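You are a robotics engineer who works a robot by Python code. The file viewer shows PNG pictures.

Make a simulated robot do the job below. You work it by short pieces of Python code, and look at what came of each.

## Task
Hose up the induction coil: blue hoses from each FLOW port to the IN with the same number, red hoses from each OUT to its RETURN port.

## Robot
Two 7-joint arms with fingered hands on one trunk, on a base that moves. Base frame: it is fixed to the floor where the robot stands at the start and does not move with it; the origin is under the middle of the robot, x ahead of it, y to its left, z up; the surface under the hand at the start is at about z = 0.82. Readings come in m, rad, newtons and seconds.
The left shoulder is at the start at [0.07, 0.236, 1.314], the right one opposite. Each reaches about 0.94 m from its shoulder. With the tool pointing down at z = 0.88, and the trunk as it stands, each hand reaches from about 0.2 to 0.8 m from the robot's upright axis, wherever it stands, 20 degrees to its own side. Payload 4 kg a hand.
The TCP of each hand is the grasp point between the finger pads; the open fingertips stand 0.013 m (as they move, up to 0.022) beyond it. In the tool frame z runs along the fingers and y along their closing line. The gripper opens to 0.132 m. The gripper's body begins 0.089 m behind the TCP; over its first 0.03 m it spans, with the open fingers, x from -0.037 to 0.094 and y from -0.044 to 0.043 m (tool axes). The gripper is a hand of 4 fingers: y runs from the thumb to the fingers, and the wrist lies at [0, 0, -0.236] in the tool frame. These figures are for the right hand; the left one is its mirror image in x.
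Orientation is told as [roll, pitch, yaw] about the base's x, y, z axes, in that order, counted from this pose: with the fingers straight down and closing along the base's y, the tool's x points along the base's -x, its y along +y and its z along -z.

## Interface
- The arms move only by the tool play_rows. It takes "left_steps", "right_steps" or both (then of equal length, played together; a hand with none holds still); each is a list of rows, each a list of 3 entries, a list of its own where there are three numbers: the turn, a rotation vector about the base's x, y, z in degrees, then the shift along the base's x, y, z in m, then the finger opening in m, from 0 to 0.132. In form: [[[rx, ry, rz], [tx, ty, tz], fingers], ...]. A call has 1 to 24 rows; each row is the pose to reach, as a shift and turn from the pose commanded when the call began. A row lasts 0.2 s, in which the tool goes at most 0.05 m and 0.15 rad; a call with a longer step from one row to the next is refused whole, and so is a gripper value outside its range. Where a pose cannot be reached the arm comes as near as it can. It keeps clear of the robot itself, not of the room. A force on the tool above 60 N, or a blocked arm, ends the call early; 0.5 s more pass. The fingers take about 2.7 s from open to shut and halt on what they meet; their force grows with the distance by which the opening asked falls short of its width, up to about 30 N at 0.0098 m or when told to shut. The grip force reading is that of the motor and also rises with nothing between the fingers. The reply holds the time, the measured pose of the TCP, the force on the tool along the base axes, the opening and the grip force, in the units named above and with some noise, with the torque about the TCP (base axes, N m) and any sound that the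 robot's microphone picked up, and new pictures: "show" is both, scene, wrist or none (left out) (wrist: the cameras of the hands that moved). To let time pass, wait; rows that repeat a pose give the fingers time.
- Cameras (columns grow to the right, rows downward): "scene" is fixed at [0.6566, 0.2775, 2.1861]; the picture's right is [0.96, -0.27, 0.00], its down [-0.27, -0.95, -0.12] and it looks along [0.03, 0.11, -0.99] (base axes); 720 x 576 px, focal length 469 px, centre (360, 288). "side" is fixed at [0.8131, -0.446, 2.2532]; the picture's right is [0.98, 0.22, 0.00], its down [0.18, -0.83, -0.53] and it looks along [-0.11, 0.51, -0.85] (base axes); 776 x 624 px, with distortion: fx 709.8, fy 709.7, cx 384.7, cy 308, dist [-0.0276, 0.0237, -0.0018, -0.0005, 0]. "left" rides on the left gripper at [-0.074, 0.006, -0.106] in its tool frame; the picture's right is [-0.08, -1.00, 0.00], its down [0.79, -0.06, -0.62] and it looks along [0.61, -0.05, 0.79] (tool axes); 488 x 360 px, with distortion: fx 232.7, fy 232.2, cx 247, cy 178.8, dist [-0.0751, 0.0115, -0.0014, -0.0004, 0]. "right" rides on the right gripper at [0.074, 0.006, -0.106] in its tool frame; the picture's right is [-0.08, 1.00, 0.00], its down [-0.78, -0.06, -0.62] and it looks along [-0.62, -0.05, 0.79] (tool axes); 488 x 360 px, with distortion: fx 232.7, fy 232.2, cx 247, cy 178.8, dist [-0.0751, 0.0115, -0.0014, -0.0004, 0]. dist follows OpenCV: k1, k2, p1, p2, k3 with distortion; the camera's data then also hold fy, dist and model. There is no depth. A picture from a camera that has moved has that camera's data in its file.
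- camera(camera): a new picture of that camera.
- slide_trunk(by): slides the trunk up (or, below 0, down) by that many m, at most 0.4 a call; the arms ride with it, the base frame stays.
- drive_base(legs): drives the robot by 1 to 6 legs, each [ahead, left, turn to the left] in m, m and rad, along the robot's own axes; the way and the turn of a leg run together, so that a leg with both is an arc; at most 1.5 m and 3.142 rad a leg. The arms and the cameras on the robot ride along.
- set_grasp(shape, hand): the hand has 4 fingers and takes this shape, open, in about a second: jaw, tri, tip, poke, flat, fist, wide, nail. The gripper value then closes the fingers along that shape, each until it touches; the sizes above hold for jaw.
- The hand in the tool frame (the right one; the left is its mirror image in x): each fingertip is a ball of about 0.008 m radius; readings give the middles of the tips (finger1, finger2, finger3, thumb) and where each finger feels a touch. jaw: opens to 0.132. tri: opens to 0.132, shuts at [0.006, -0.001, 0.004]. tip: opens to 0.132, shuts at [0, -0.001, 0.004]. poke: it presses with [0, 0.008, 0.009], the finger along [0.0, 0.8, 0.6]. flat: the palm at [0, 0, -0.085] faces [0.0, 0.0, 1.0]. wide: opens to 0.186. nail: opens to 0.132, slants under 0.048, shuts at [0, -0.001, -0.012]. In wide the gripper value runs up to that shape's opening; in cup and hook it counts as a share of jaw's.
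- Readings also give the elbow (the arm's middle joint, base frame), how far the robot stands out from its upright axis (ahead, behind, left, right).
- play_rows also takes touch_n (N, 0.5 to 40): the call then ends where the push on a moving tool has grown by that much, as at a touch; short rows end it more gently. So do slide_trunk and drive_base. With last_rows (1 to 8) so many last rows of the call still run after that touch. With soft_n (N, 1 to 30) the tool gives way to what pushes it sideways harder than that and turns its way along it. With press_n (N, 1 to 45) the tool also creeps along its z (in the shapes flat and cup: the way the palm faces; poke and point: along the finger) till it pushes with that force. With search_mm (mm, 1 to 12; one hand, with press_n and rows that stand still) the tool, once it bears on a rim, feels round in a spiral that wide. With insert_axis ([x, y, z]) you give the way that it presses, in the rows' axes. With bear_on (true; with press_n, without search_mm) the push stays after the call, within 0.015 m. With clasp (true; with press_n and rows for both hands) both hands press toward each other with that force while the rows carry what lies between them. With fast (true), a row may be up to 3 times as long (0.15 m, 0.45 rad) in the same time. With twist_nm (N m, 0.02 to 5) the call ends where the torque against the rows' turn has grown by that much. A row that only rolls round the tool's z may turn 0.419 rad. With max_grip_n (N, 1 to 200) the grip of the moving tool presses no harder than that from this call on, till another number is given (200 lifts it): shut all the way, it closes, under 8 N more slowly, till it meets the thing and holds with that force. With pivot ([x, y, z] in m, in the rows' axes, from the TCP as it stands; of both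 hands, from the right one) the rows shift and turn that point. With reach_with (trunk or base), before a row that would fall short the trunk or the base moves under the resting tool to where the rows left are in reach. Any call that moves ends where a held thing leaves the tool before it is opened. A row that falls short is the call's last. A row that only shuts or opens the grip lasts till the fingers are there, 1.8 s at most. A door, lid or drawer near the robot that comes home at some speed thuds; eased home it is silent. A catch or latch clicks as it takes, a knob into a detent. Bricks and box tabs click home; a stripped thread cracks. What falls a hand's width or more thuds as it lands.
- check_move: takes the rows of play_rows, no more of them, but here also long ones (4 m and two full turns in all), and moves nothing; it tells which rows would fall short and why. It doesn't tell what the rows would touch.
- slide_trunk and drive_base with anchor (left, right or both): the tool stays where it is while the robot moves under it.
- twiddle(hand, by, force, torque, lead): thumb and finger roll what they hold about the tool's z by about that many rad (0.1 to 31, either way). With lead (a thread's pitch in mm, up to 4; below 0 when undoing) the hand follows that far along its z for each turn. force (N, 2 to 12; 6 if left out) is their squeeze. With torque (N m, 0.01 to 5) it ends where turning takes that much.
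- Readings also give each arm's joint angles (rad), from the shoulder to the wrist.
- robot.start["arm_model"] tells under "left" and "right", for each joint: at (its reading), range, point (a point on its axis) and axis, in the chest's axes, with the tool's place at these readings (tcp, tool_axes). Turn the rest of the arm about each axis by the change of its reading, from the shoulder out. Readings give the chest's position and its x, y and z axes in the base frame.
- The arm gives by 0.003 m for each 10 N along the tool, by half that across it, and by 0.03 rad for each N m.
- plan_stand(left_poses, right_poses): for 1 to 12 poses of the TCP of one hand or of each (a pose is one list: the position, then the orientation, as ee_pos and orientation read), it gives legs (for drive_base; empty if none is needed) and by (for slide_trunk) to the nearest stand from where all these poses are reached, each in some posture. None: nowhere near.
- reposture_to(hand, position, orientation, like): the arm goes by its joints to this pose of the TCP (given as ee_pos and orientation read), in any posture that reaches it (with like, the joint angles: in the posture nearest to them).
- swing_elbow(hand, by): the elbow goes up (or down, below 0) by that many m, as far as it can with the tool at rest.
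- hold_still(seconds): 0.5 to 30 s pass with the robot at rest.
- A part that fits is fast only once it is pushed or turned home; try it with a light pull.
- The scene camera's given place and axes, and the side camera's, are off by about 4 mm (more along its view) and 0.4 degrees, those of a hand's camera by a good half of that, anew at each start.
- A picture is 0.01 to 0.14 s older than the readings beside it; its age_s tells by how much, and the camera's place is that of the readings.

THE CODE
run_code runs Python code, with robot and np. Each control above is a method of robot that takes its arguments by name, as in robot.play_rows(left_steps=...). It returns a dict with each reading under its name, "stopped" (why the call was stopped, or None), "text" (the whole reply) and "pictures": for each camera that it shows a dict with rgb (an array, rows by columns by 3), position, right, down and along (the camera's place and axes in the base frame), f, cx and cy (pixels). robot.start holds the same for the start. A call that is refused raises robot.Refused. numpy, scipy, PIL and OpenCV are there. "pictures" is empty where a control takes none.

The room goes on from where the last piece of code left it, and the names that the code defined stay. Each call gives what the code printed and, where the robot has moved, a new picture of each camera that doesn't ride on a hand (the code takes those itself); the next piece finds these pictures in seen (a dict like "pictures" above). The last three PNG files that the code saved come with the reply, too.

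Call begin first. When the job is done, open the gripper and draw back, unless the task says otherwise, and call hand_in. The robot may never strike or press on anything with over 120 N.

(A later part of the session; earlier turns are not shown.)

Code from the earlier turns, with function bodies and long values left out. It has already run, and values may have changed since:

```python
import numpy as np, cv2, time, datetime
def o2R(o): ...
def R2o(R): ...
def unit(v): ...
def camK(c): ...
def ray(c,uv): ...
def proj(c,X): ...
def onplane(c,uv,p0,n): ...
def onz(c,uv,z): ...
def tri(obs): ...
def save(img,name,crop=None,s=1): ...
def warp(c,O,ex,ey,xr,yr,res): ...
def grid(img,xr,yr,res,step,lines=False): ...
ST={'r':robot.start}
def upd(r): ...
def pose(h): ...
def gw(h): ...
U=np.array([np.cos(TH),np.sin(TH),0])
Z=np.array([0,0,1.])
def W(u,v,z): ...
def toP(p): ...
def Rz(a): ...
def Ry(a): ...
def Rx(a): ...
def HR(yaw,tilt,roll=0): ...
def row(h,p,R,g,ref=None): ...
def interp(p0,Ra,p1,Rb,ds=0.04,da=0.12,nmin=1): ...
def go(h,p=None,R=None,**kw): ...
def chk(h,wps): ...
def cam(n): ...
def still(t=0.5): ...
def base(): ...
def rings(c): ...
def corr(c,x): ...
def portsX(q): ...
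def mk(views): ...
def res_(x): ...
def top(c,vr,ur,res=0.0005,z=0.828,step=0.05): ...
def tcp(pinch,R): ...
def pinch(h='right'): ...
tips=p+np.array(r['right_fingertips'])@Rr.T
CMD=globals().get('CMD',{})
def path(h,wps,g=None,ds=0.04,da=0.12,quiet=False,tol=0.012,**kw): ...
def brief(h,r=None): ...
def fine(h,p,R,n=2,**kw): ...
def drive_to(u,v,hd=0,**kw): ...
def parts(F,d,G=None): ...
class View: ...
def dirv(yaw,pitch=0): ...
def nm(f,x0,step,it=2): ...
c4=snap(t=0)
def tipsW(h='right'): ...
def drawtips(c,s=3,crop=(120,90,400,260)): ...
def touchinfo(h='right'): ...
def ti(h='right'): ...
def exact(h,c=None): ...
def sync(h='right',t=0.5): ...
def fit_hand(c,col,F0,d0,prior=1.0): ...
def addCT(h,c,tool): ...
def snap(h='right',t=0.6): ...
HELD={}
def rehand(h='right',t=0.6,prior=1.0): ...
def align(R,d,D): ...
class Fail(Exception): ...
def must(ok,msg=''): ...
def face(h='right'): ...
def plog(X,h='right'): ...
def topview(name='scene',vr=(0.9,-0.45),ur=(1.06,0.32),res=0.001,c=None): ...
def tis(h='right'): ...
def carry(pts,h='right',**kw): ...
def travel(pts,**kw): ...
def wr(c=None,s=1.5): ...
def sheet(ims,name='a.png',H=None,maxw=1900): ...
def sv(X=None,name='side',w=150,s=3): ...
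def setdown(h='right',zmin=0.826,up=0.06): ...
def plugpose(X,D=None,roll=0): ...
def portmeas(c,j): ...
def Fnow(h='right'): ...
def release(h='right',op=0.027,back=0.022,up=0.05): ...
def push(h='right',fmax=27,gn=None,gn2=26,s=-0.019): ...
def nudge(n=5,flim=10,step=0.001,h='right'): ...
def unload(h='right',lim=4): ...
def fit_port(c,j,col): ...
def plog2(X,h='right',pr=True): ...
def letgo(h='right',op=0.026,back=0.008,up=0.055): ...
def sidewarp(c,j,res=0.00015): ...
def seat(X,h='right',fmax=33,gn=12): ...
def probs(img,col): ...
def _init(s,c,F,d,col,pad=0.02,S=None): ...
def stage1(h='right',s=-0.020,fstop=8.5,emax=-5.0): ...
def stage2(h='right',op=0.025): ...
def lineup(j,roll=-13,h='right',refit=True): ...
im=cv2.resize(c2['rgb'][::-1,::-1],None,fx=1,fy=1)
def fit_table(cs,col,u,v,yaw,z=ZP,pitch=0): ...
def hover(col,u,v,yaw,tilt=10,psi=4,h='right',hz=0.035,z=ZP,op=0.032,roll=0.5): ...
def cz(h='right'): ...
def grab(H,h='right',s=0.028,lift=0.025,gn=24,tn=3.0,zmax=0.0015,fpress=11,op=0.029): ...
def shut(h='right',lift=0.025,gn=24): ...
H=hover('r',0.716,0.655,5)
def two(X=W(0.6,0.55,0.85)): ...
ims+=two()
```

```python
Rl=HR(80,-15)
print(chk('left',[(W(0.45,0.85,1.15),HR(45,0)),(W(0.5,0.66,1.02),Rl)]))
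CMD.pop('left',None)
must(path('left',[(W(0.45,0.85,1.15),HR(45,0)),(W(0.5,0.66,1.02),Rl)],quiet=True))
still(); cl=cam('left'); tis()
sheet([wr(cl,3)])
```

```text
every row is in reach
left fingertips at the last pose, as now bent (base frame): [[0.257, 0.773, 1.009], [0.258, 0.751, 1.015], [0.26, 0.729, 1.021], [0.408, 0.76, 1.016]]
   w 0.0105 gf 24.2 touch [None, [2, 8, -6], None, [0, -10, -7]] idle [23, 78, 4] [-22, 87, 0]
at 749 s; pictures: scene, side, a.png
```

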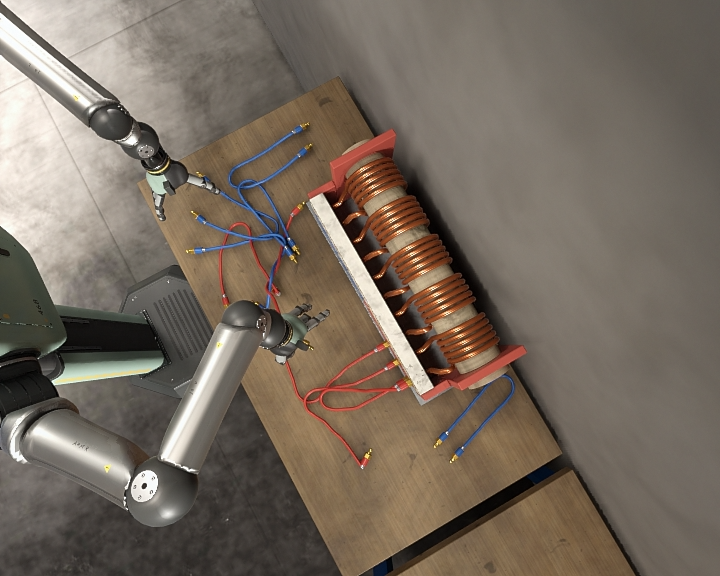

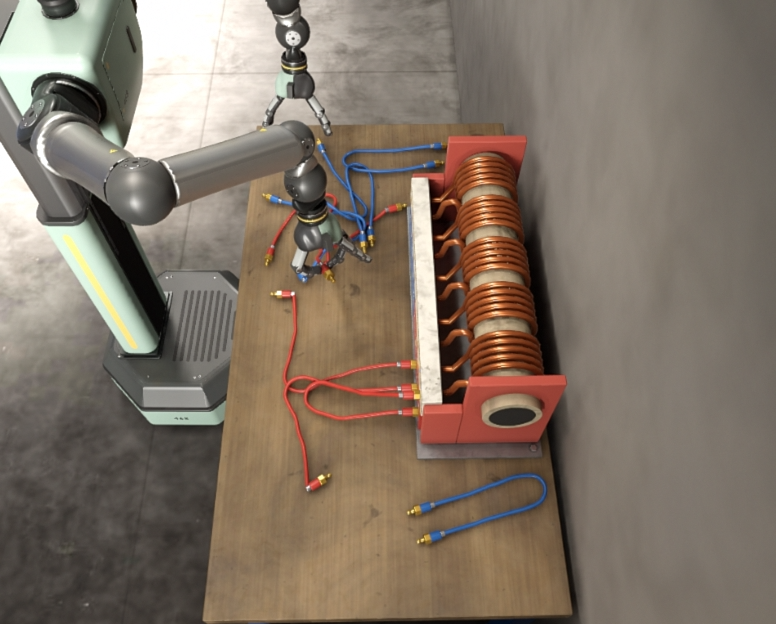

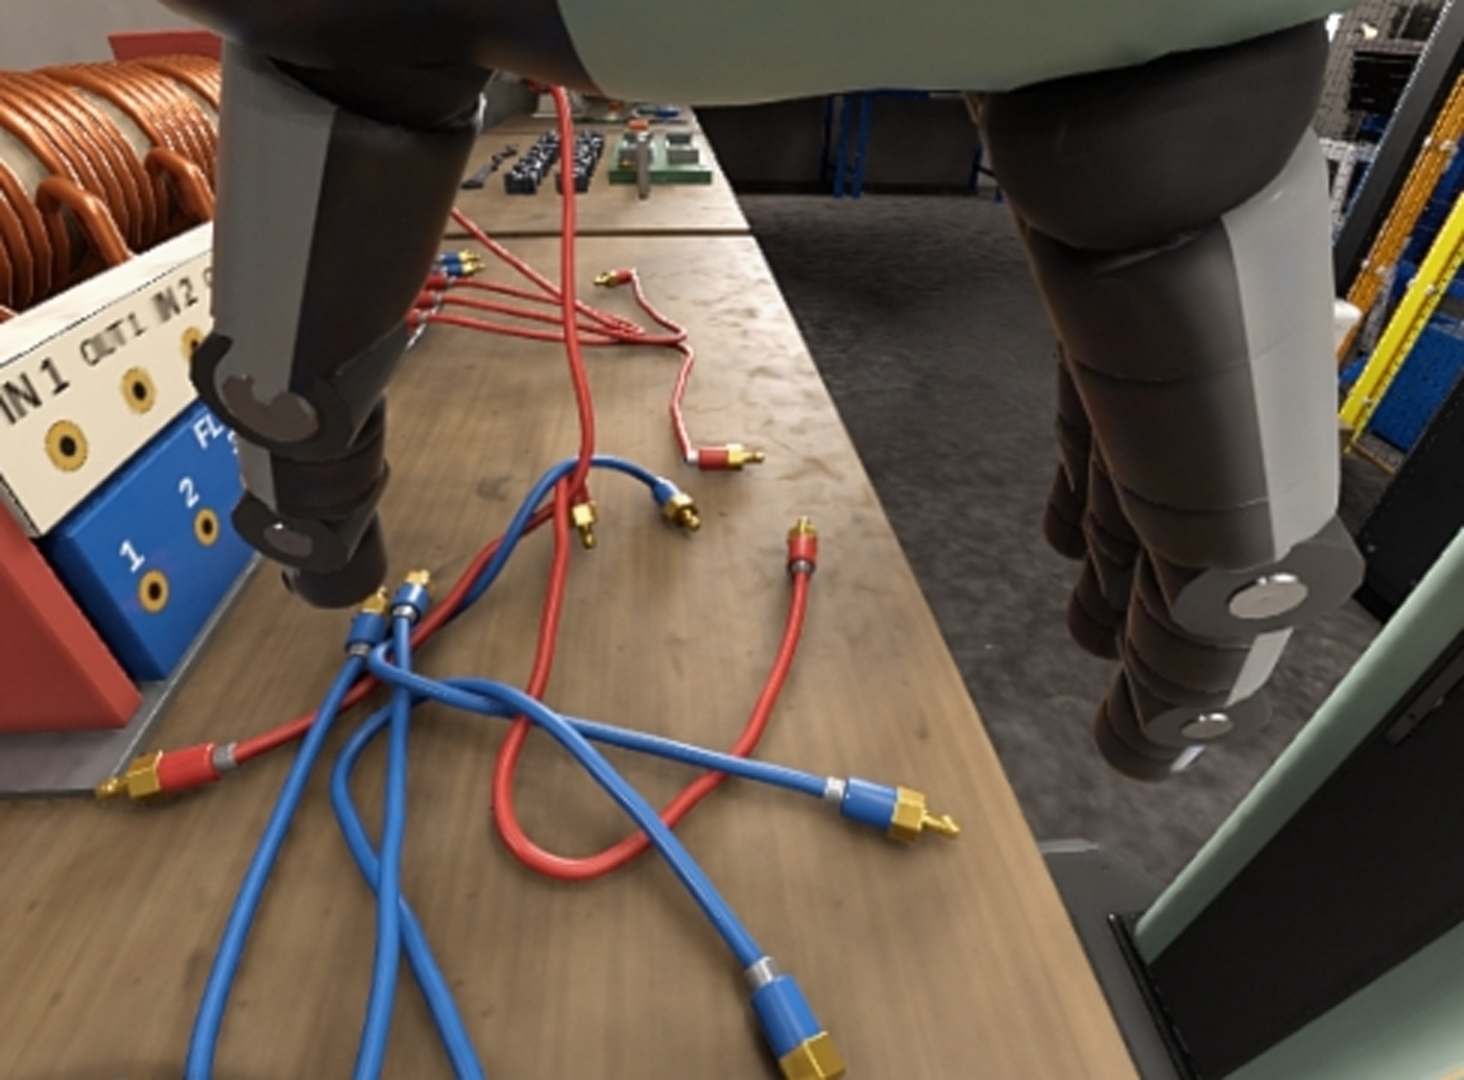

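```python
save(topview(vr=(0.8,0.2),ur=(0.82,0.36),res=0.0006),'a.png')
for uv in [(535,705),(560,600),(520,760),(400,690),(575,480)]:
    q=(487-((uv[0]+.5)/3-.5),359-((uv[1]+.5)/3-.5)); print(uv,toP(onz(cl,q,0.832)))
```

```text
(535, 705) [0.5716 0.5255 0.832 ]
(560, 600) [0.5657 0.4489 0.832 ]
(520, 760) [0.575  0.5573 0.832 ]
(400, 690) [0.6407 0.5114 0.832 ]
(575, 480) [0.5661 0.3191 0.832 ]
at 749 s; pictures: a.png
```

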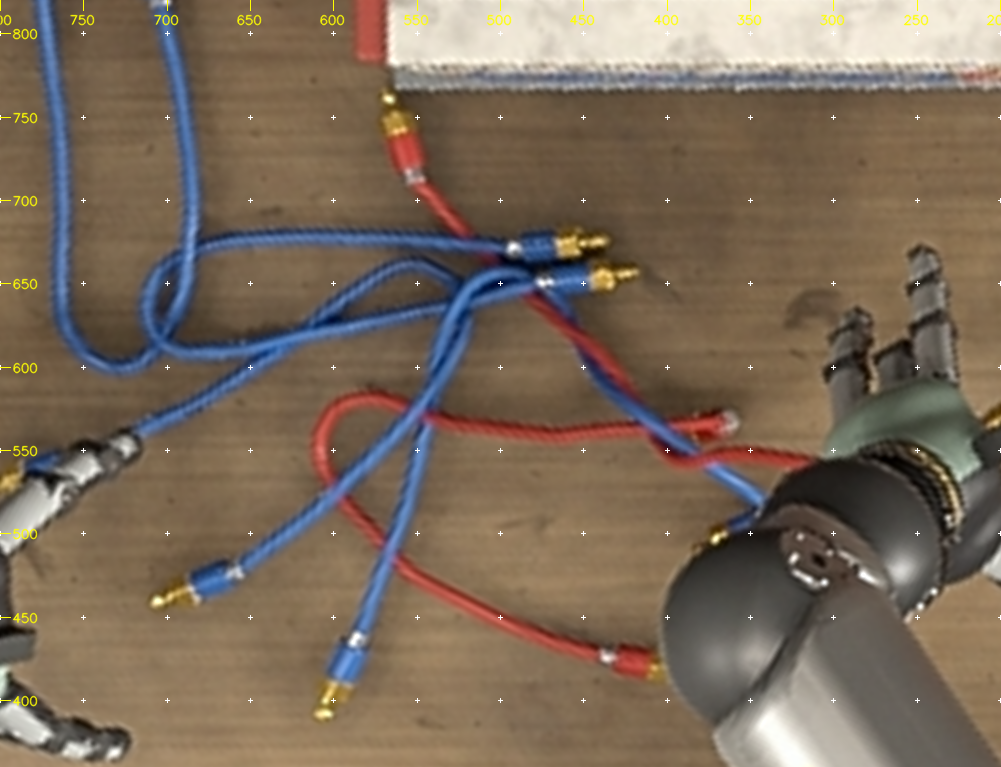

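```python
Rl=HR(88,0)
must(go('left',W(0.56,0.50,0.93),Rl,g=0.003,quiet=True,max_grip_n=5))
must(go('left',W(0.561,0.495,0.875),Rl,quiet=True,ds=0.02)); still(1.0); cl=cam('left')
tl=pose('left'); tips=tl[0]+np.array(ST['r']['left_fingertips'])@tl[1].T; print(toP(tips))
im=top(cl,(0.60,0.40),(0.63,0.50),0.00025,z=0.827,step=0.02)
sheet([wr(cl,1.5),im],H=540)
```

```text
PATH off: 0.1773 m 0.270 rad
l t=751 pinch [0.5048 0.6491 1.0227] F [0.1 0.5 0.8] w 0.1041 gf 0.0 q [-1.2  2.6  0.9  2.1 -0.8  0.2 -0.3]  left hand out of reach, approached as far as the arm can: row 1 (row 1: joint 1, 2 at its end (1 is at the shoulder); short by 0.025 m and 0.035 rad)
Traceback (most recent call last):
  File "code77", line 3, in <module>
    must(go('left',W(0.56,0.50,0.93),Rl,g=0.003,quiet=True,max_grip_n=5))
    ~~~~^^^^^^^^^^^^^^^^^^^^^^^^^^^^^^^^^^^^^^^^^^^^^^^^^^^^^^^^^^^^^^^^^
  File "code22", line 4, in must
    if not ok: raise Fail(msg)
               ^^^^^^^^^^^^^^^
Fail
at 752 s; pictures: scene, side
```

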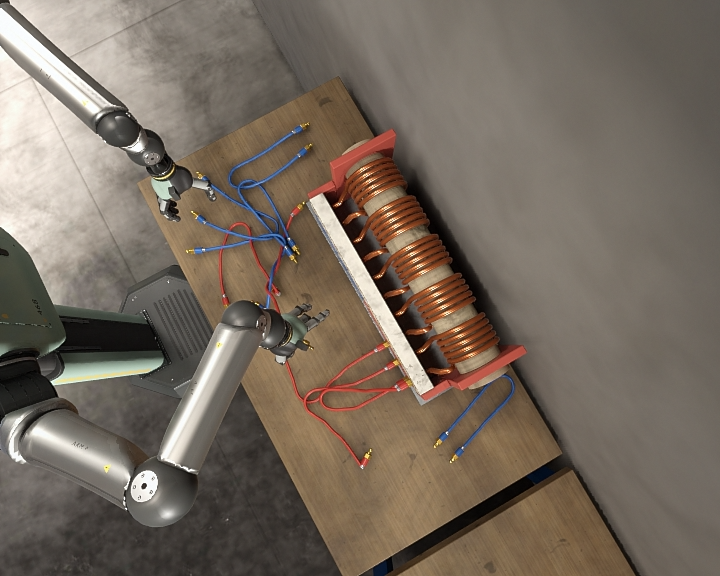

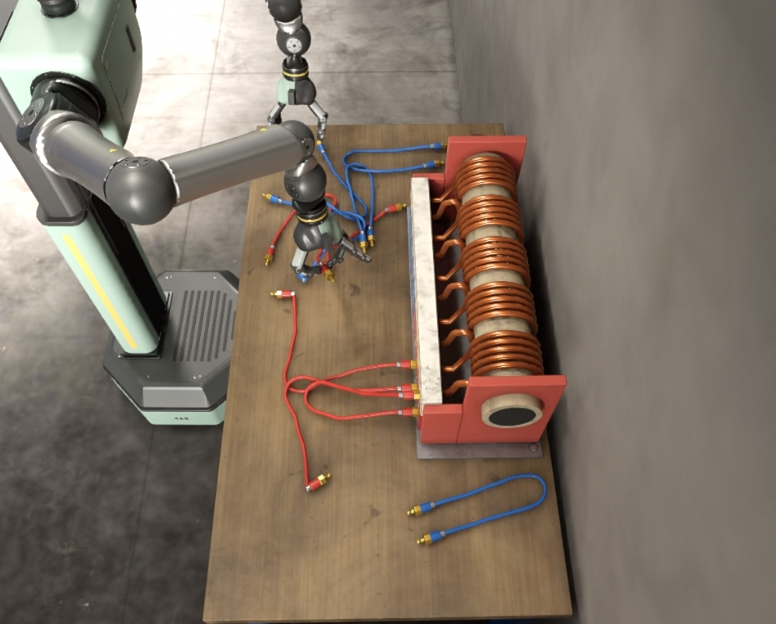

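```python
tis()
must(go('left',W(0.48,0.76,1.12),HR(70,-10),quiet=True))
Rl=HR(88,0)
try:
    r=upd(robot.reposture_to(hand='left',position=list(W(0.48,0.76,1.12)),orientation=list(R2o(Rl)),like=[1.9,0.4,-2.1,1.8,-1.0,0.1,-0.5])); CMD.clear(); brief('left')
except robot.Refused as e: print('refused',e)
tis()
```

```text
w 0.0105 gf 23.7 touch [None, [1, 8, -6], None, [-1, -10, -7]] idle [23, 78, 4] [-22, 87, 0]
l t=763 pinch [0.4822 0.7593 1.1307] F [-0.1  0.2  0.3] w 0.0038 gf 0.2 q [ 2.3  0.8 -2.1  2.2 -1.3  0.4 -0.2]  
   w 0.0105 gf 23.6 touch [None, [1, 8, -5], None, [0, -11, -8]] idle [23, 78, 4] [-22, 87, 0]
at 763 s; pictures: scene, side
```

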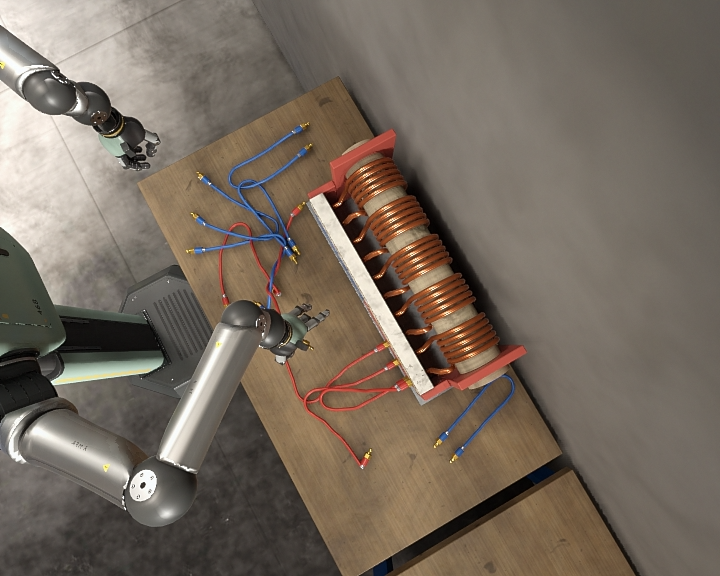

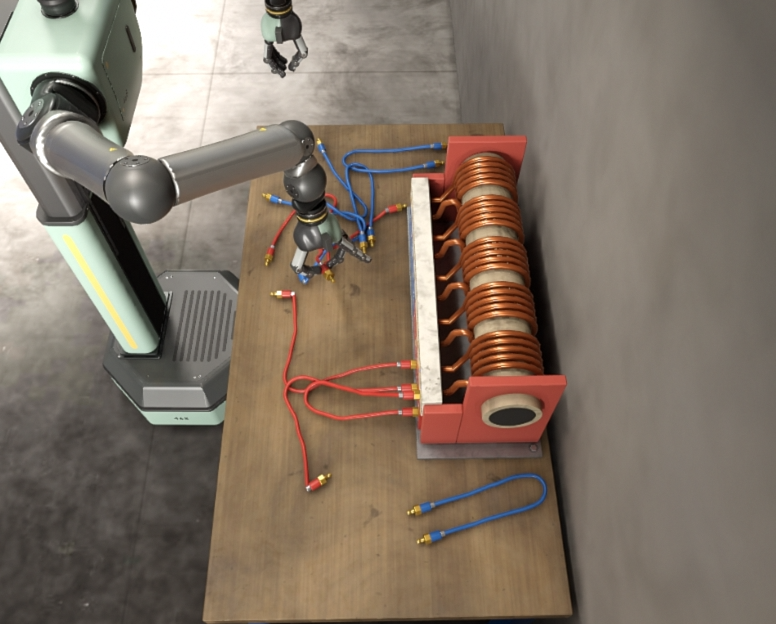

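```python
must(go('left',W(0.56,0.52,0.94),Rl,quiet=True))
must(go('left',W(0.561,0.497,0.88),Rl,quiet=True,ds=0.02)); still(1.0); cl=cam('left')
tl=pose('left'); tips=tl[0]+np.array(ST['r']['left_fingertips'])@tl[1].T; print(toP(tips))
im=top(cl,(0.60,0.40),(0.63,0.50),0.00025,z=0.827,step=0.02)
sheet([wr(cl,1.5),im],H=540)
```

```text
[[0.5533 0.5221 0.875 ]
 [0.5526 0.4986 0.876 ]
 [0.551  0.4759 0.8761]
 [0.5737 0.4976 0.8778]]
at 769 s; pictures: scene, side, a.png
```

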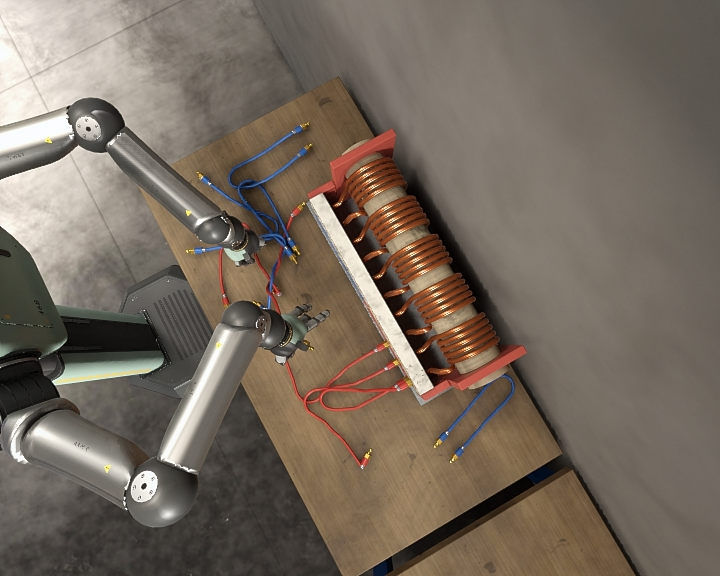

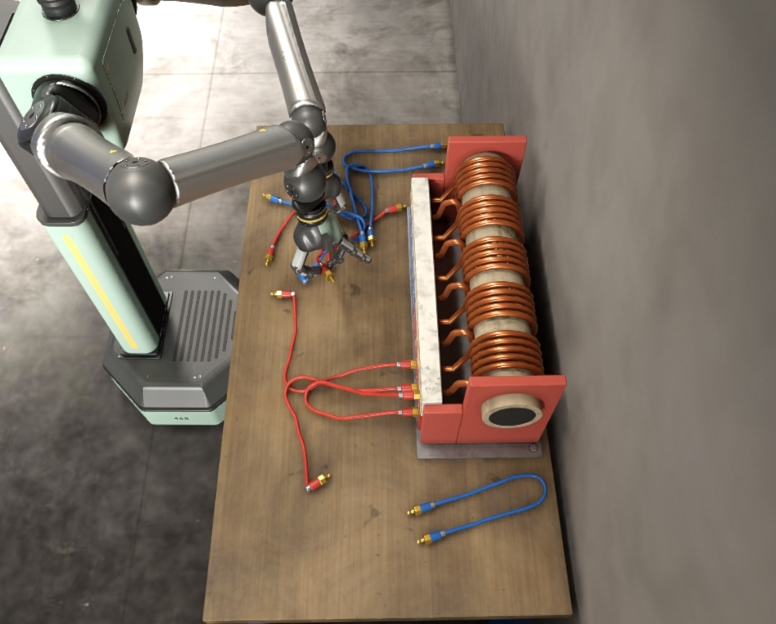

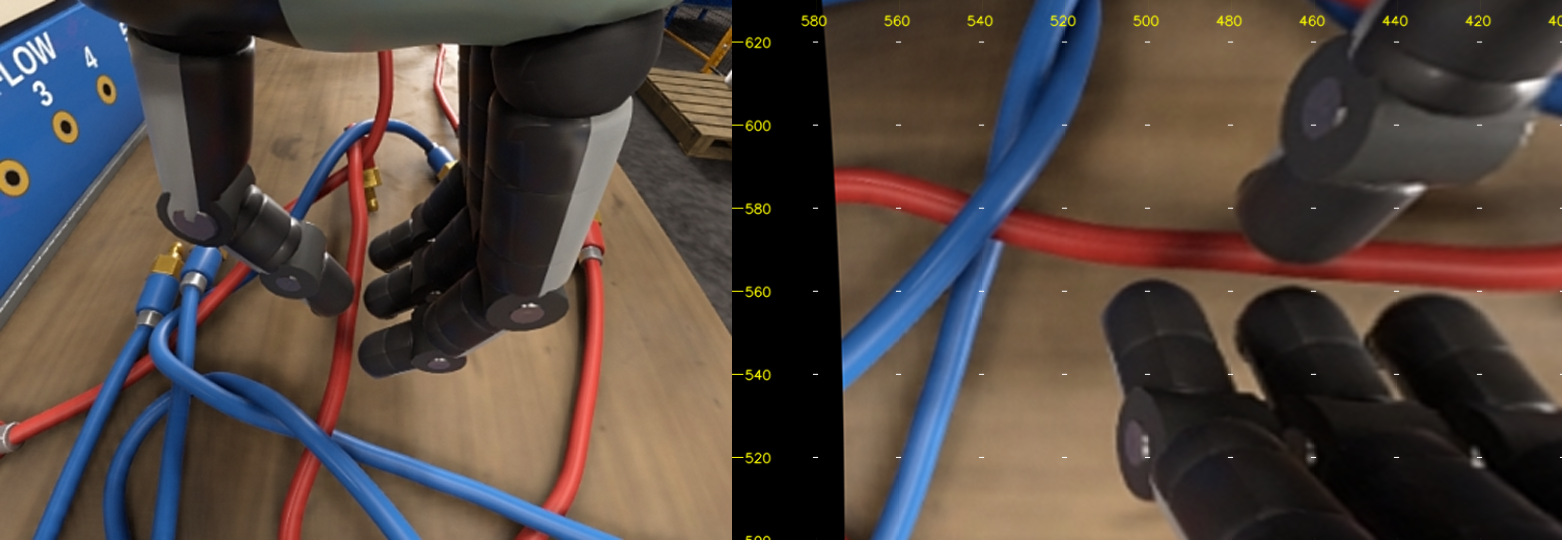

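```python
sync('left'); p,R=CMD['left']
go('left',p+U*0.004-Z*0.025,g=0.0,quiet=True,ds=0.01)
go('left',p+U*0.004-Z*0.06,ds=0.003,touch_n=4,quiet=True); sync('left')
for i in range(5):
    if Fnow('left')[2]>6: break
    go('left',CMD['left'][0]-Z*0.001,quiet=True); still()
brief('left'); print(ST['r'].get('left_touch')); ims=[wr(cam('left'),1.3)]
sync()
carry([(0.58,0.15,1.08,-60)],touch_n=4); tis(); ims.append(wr(cam('left'),1.3))
carry([(0.58,0.10,1.07,-60)],touch_n=4); tis(); ims.append(wr(cam('left'),1.3))
sheet(ims)
```

```text
l t=777 pinch [0.5681 0.4958 0.8529] F [1.  0.5 6.9] w 0.0000 gf 5.0 q [ 1.5 -0.1 -2.2  1.2 -0.9  0.2 -0.2]  
None
r t=781 pinch [0.5791 0.1508 1.0792] F [ 0.4  1.3 -1.5] w 0.0105 gf 24.6 q [ 2.1  0.9 -2.3  1.8 -1.3  0.1  1.8]  
   w 0.0105 gf 24.6 touch [None, [1, 8, -6], None, [0, -11, -7]] idle [23, 78, 4] [-22, 87, 0]
r t=783 pinch [0.5798 0.1004 1.0673] F [ 0.4  1.3 -1.7] w 0.0105 gf 23.8 q [ 2.2  1.  -2.3  1.7 -1.3  0.1  1.7]  
   w 0.0105 gf 23.8 touch [None, [1, 8, -6], None, [0, -10, -8]] idle [23, 78, 4] [-22, 87, 0]
at 784 s; pictures: scene, side, a.png
```

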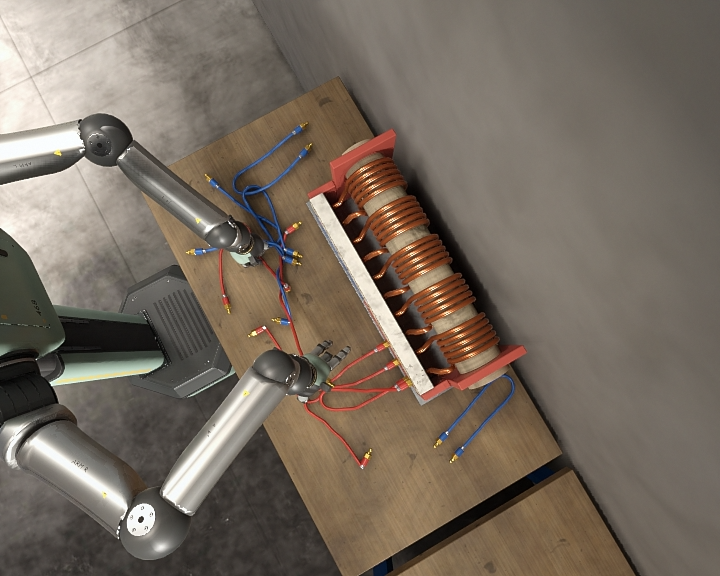

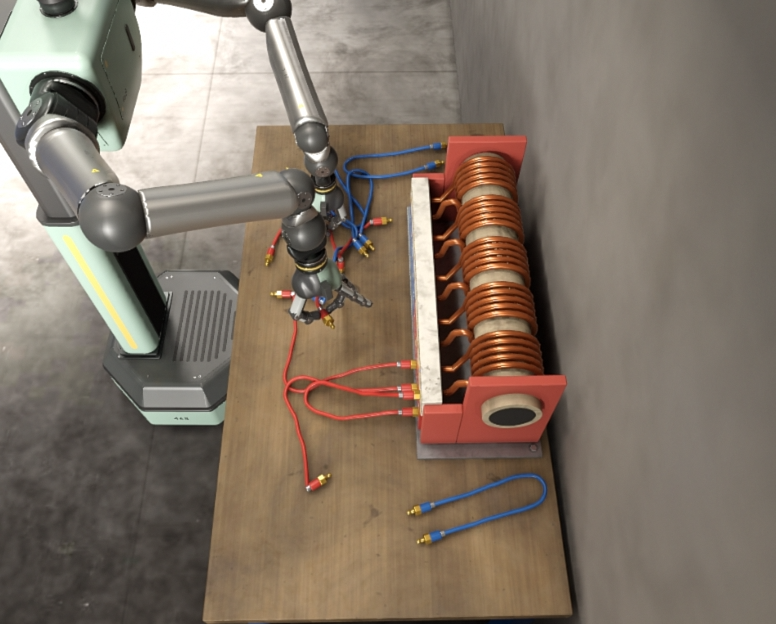

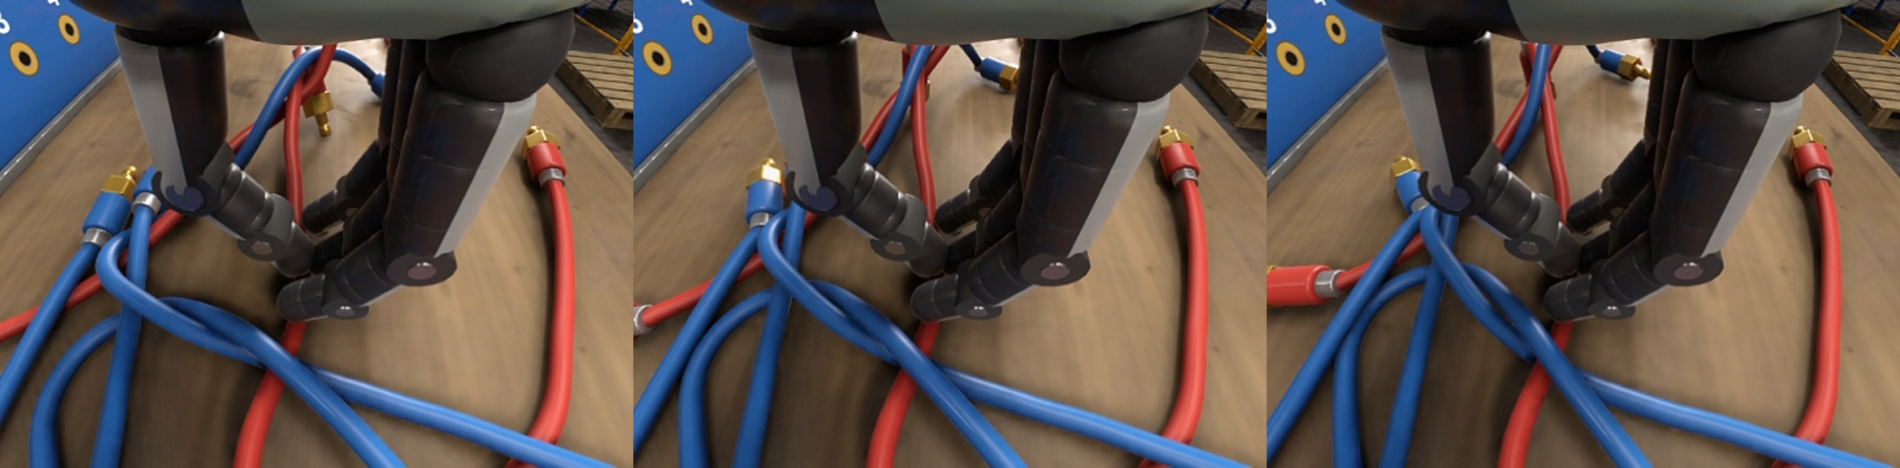

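```python
sheet([topview(vr=(0.8,0.1),ur=(0.82,0.36),res=0.0006),sv(W(0.6,0.35,0.87),w=70,s=5)],H=760)
```

```text
at 784 s; pictures: a.png
```

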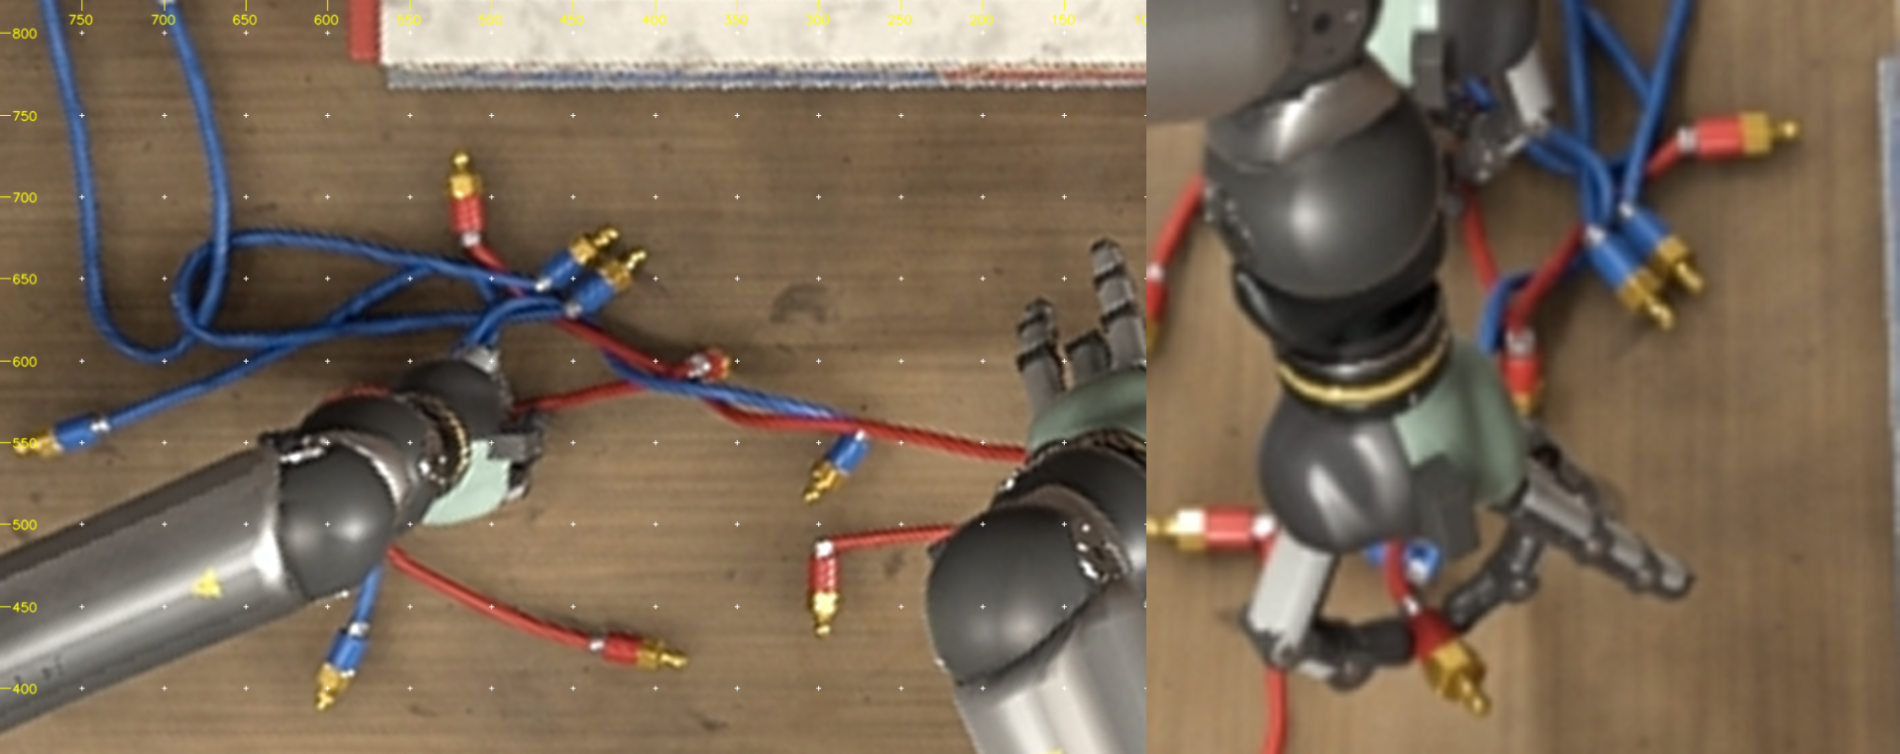

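```python
ims=[]
for q in [(0.57,0.03,1.04,-65),(0.56,-0.04,1.02,-70)]:
    ok=path('right',[(tcp(W(*q[:3]),HR(q[3],10)),HR(q[3],10))],ds=0.01,touch_n=4); tis(); ims.append(topview(vr=(0.7,0.1),ur=(0.78,0.40),res=0.0006))
    if not ok: break
sheet(ims)
```

```text
r t=788 pinch [0.5714 0.0308 1.04  ] F [ 0.6  1.9 -1.4] w 0.0105 gf 24.2 q [ 2.1  1.1 -2.3  1.6 -1.3  0.1  1.6]  
   w 0.0105 gf 24.2 touch [None, [1, 8, -6], None, [0, -10, -6]] idle [23, 78, 4] [-22, 87, 0]
r t=791 pinch [ 0.5597 -0.0383  1.0203] F [ 0.4  5.4 -2.5] w 0.0105 gf 23.9 q [ 2.   1.1 -2.3  1.4 -1.2  0.1  1.4]  
   w 0.0105 gf 23.9 touch [None, [2, 8, -5], None, [-1, -10, -7]] idle [23, 78, 4] [-22, 87, 0]
at 792 s; pictures: scene, side, a.png
```

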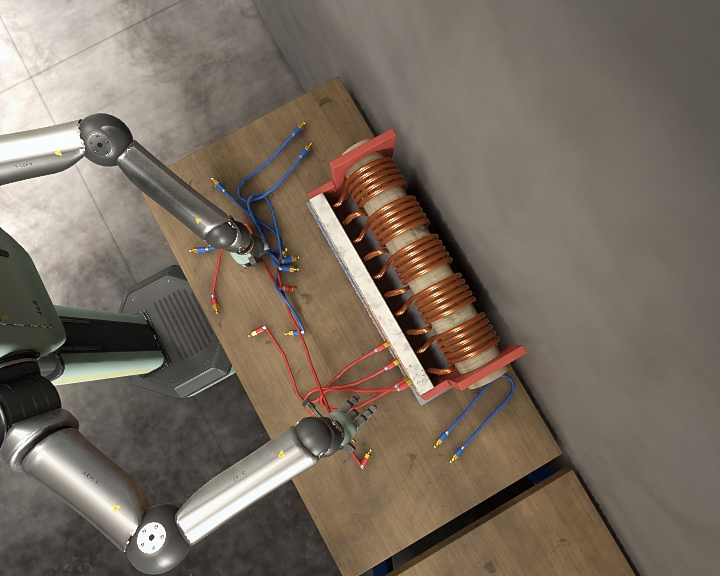

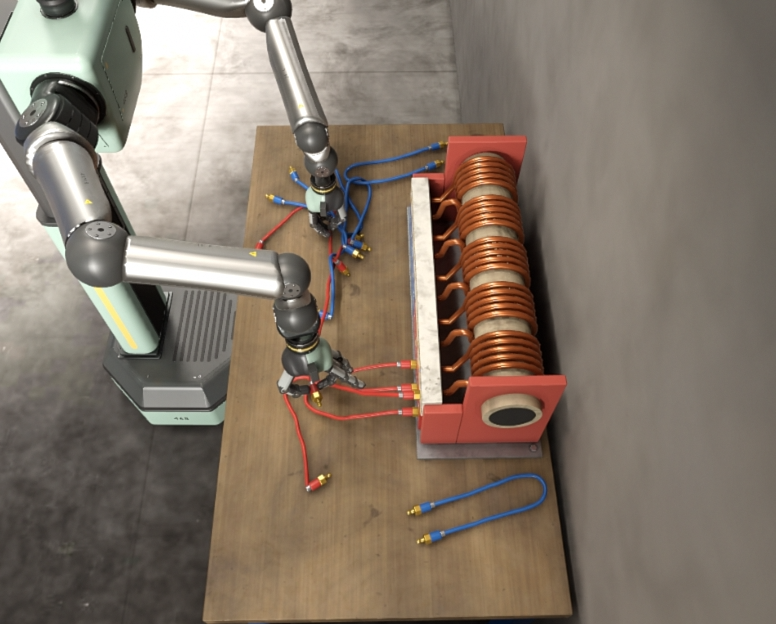

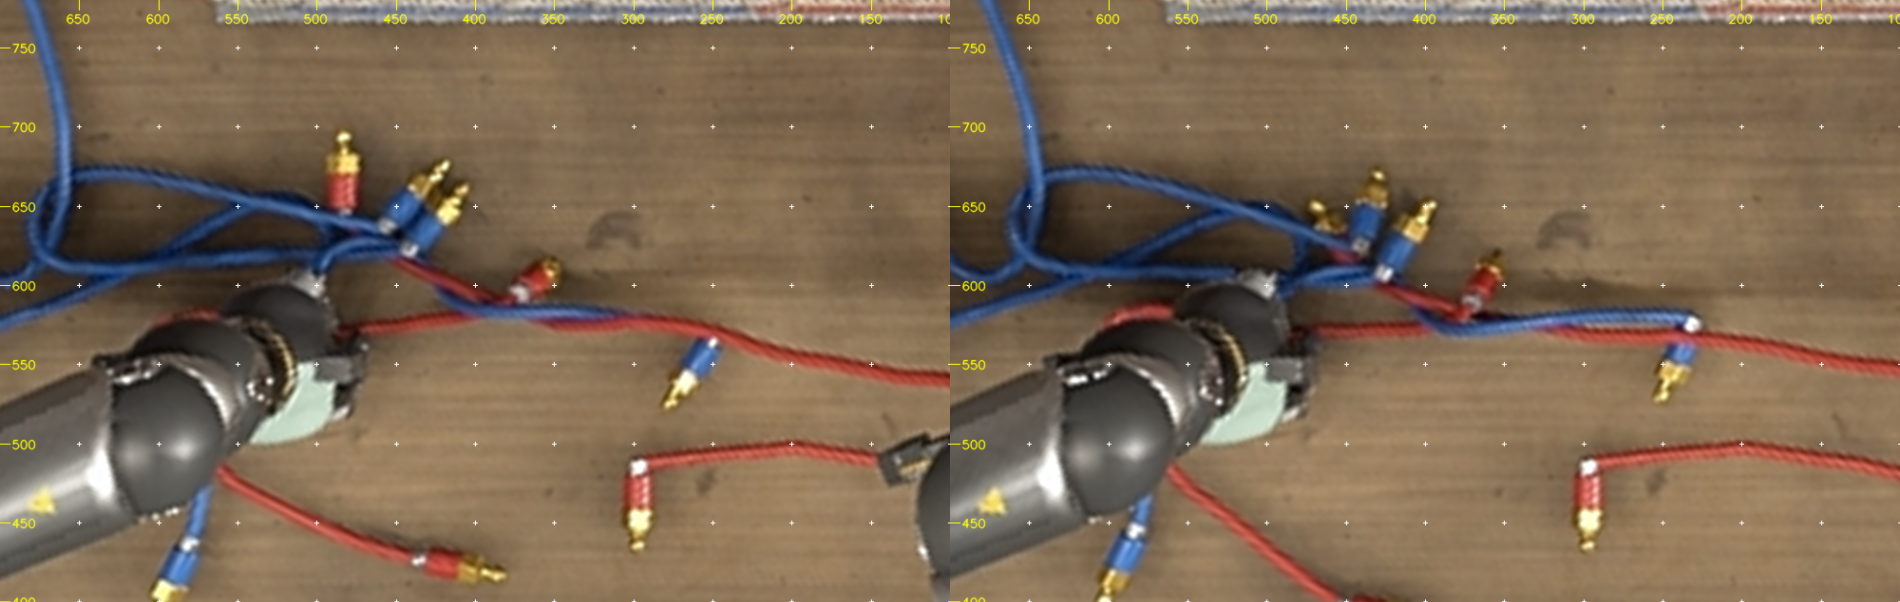

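```python
carry([(0.57,0.03,1.02,-65),(0.61,0.12,0.97,-60),(0.65,0.17,0.90,-55)]); tis()
setdown(up=0.05)
sync('left'); go('left',CMD['left'][0]+Z*0.05,ds=0.01,quiet=True)
go('left',W(0.45,0.80,1.10),HR(70,0),quiet=True)
travel([(0.62,0.25,0.97,-30),(0.60,0.45,0.92,0,-10)],g=0.046); c1=snap()
travel([(0.60,0.46,0.91,80,-10)]); c2=snap()
sheet([wr(c1,2),wr(c2,2)])
```

```text
r t=796 pinch [0.6496 0.1734 0.9011] F [-0.8  0.1 -0.2] w 0.0105 gf 24.0 q [ 1.6  0.7 -2.1  1.3 -1.1 -0.   1.6]  
   w 0.0105 gf 24.0 touch [None, [0, 8, -7], None, [-1, -10, -7]] idle [23, 78, 4] [-22, 87, 0]
r t=801 pinch [0.649  0.1722 0.8368] F [-0.4 -0.3 -0.2] w 0.0104 gf 24.5 q [ 1.4  0.8 -2.1  1.4 -0.7 -0.1  1.6]  
   w 0.0371 gf 0.1 touch [None, None, None, None] idle [23, 100, -10] [-23, 103, -11]
at 820 s; pictures: scene, side, a.png
```

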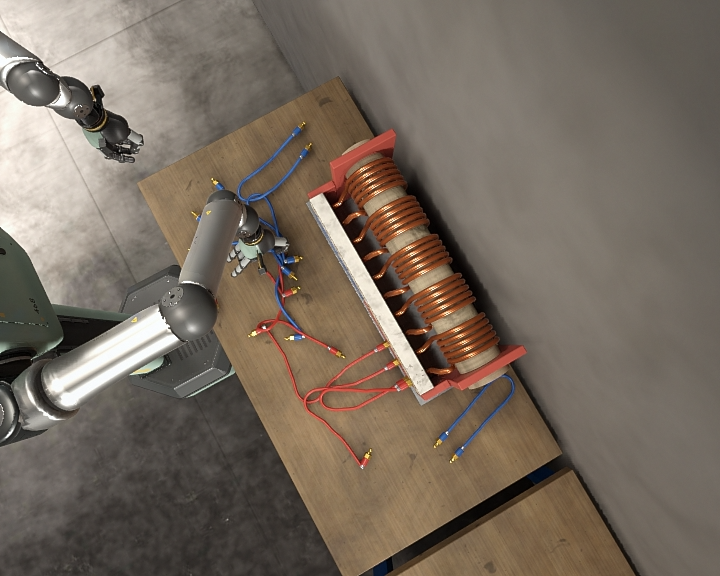

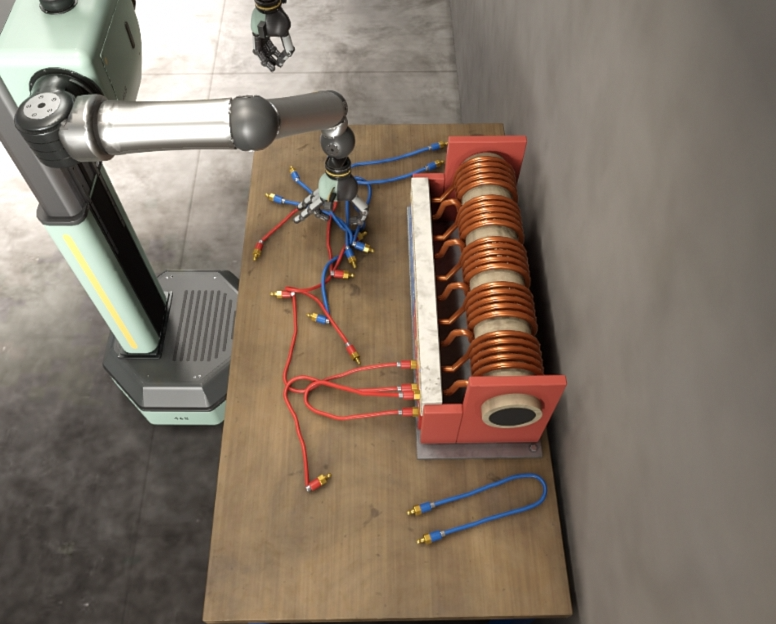

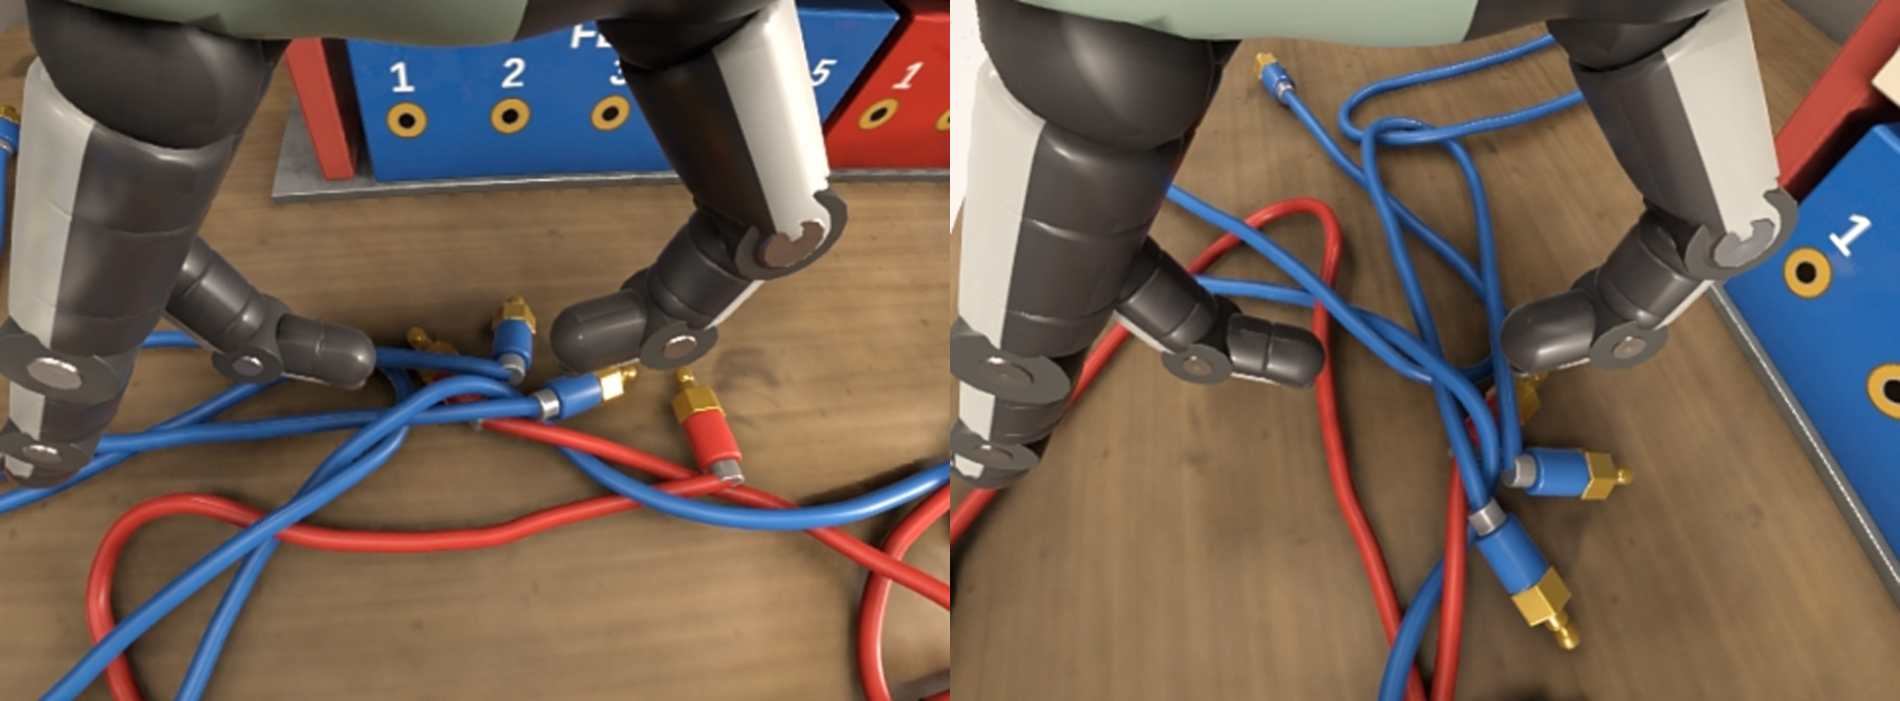

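```python
travel([(0.645,0.45,0.915,0,-20)]); c3=snap()
travel([(0.62,0.33,0.92,0,-20)]); c4=snap()
travel([(0.56,0.3,1.03,0,0),(0.42,0.2,1.12,0,5)])
save(topview(vr=(0.85,0.05),ur=(0.92,0.34),res=0.0006),'a.png')
sheet([top(c3,(0.58,0.36),(0.68,0.53),0.00022,z=0.832),top(c4,(0.42,0.20),(0.65,0.46),0.00028,z=0.832)],'b.png')
```

```text
PATH off: 0.0040 m 0.118 rad
r t=826 pinch [0.6412 0.4513 0.9145] F [ 0.1  0.6 -1.1] w 0.0432 gf 0.0 q [ 1.5 -0.2 -2.5  0.5 -1.2  0.9  0.6]  right hand out of reach, approached as far as the arm can: row 11 (row 11: joint 3 at its end (1 is at the shoulder); short by 0.005 m and 0.122 rad)
Traceback (most recent call last):
  File "code84", line 2, in <module>
    travel([(0.645,0.45,0.915,0,-20)]); c3=snap()
    ~~~~~~^^^^^^^^^^^^^^^^^^^^^^^^^^^^
  File "code22", line 4, in must
    if not ok: raise Fail(msg)
               ^^^^^^^^^^^^^^^
Fail: carry
at 827 s; pictures: scene, side
```

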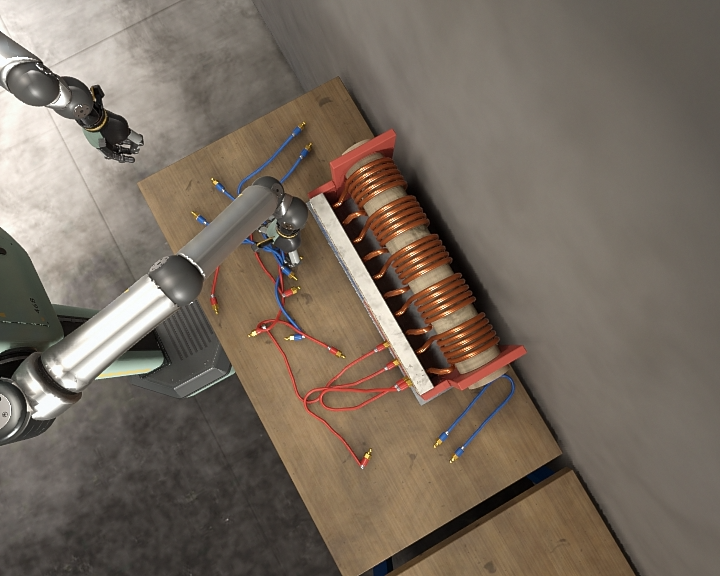

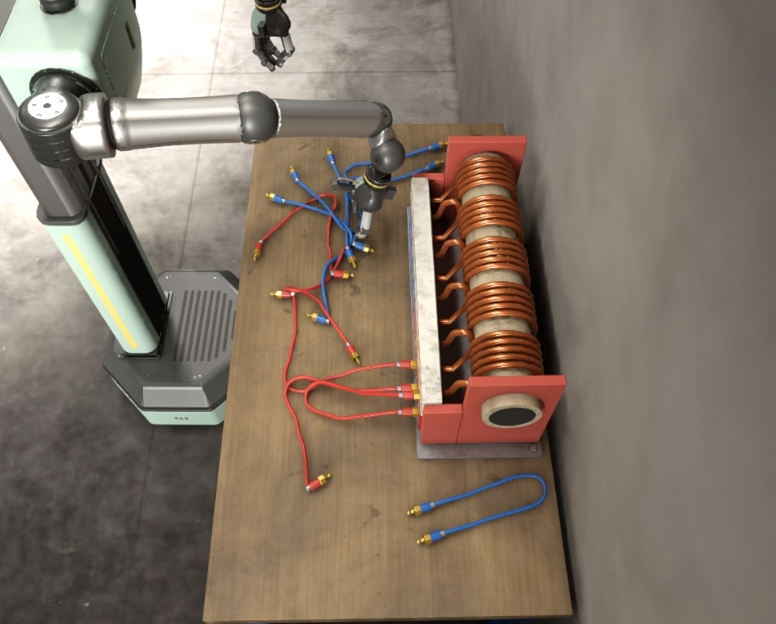

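```python
c3=snap()
travel([(0.61,0.33,0.92,0,-12)]); c4=snap()
travel([(0.56,0.3,1.03,0,0),(0.44,0.15,1.10,0,5)])
save(topview(vr=(0.85,0.05),ur=(0.92,0.34),res=0.0006),'a.png')
sheet([top(c3,(0.58,0.36),(0.68,0.53),0.00022,z=0.832),top(c4,(0.42,0.20),(0.65,0.46),0.00028,z=0.832)],'b.png')
```

```text
at 838 s; pictures: scene, side, a.png, b.png
```

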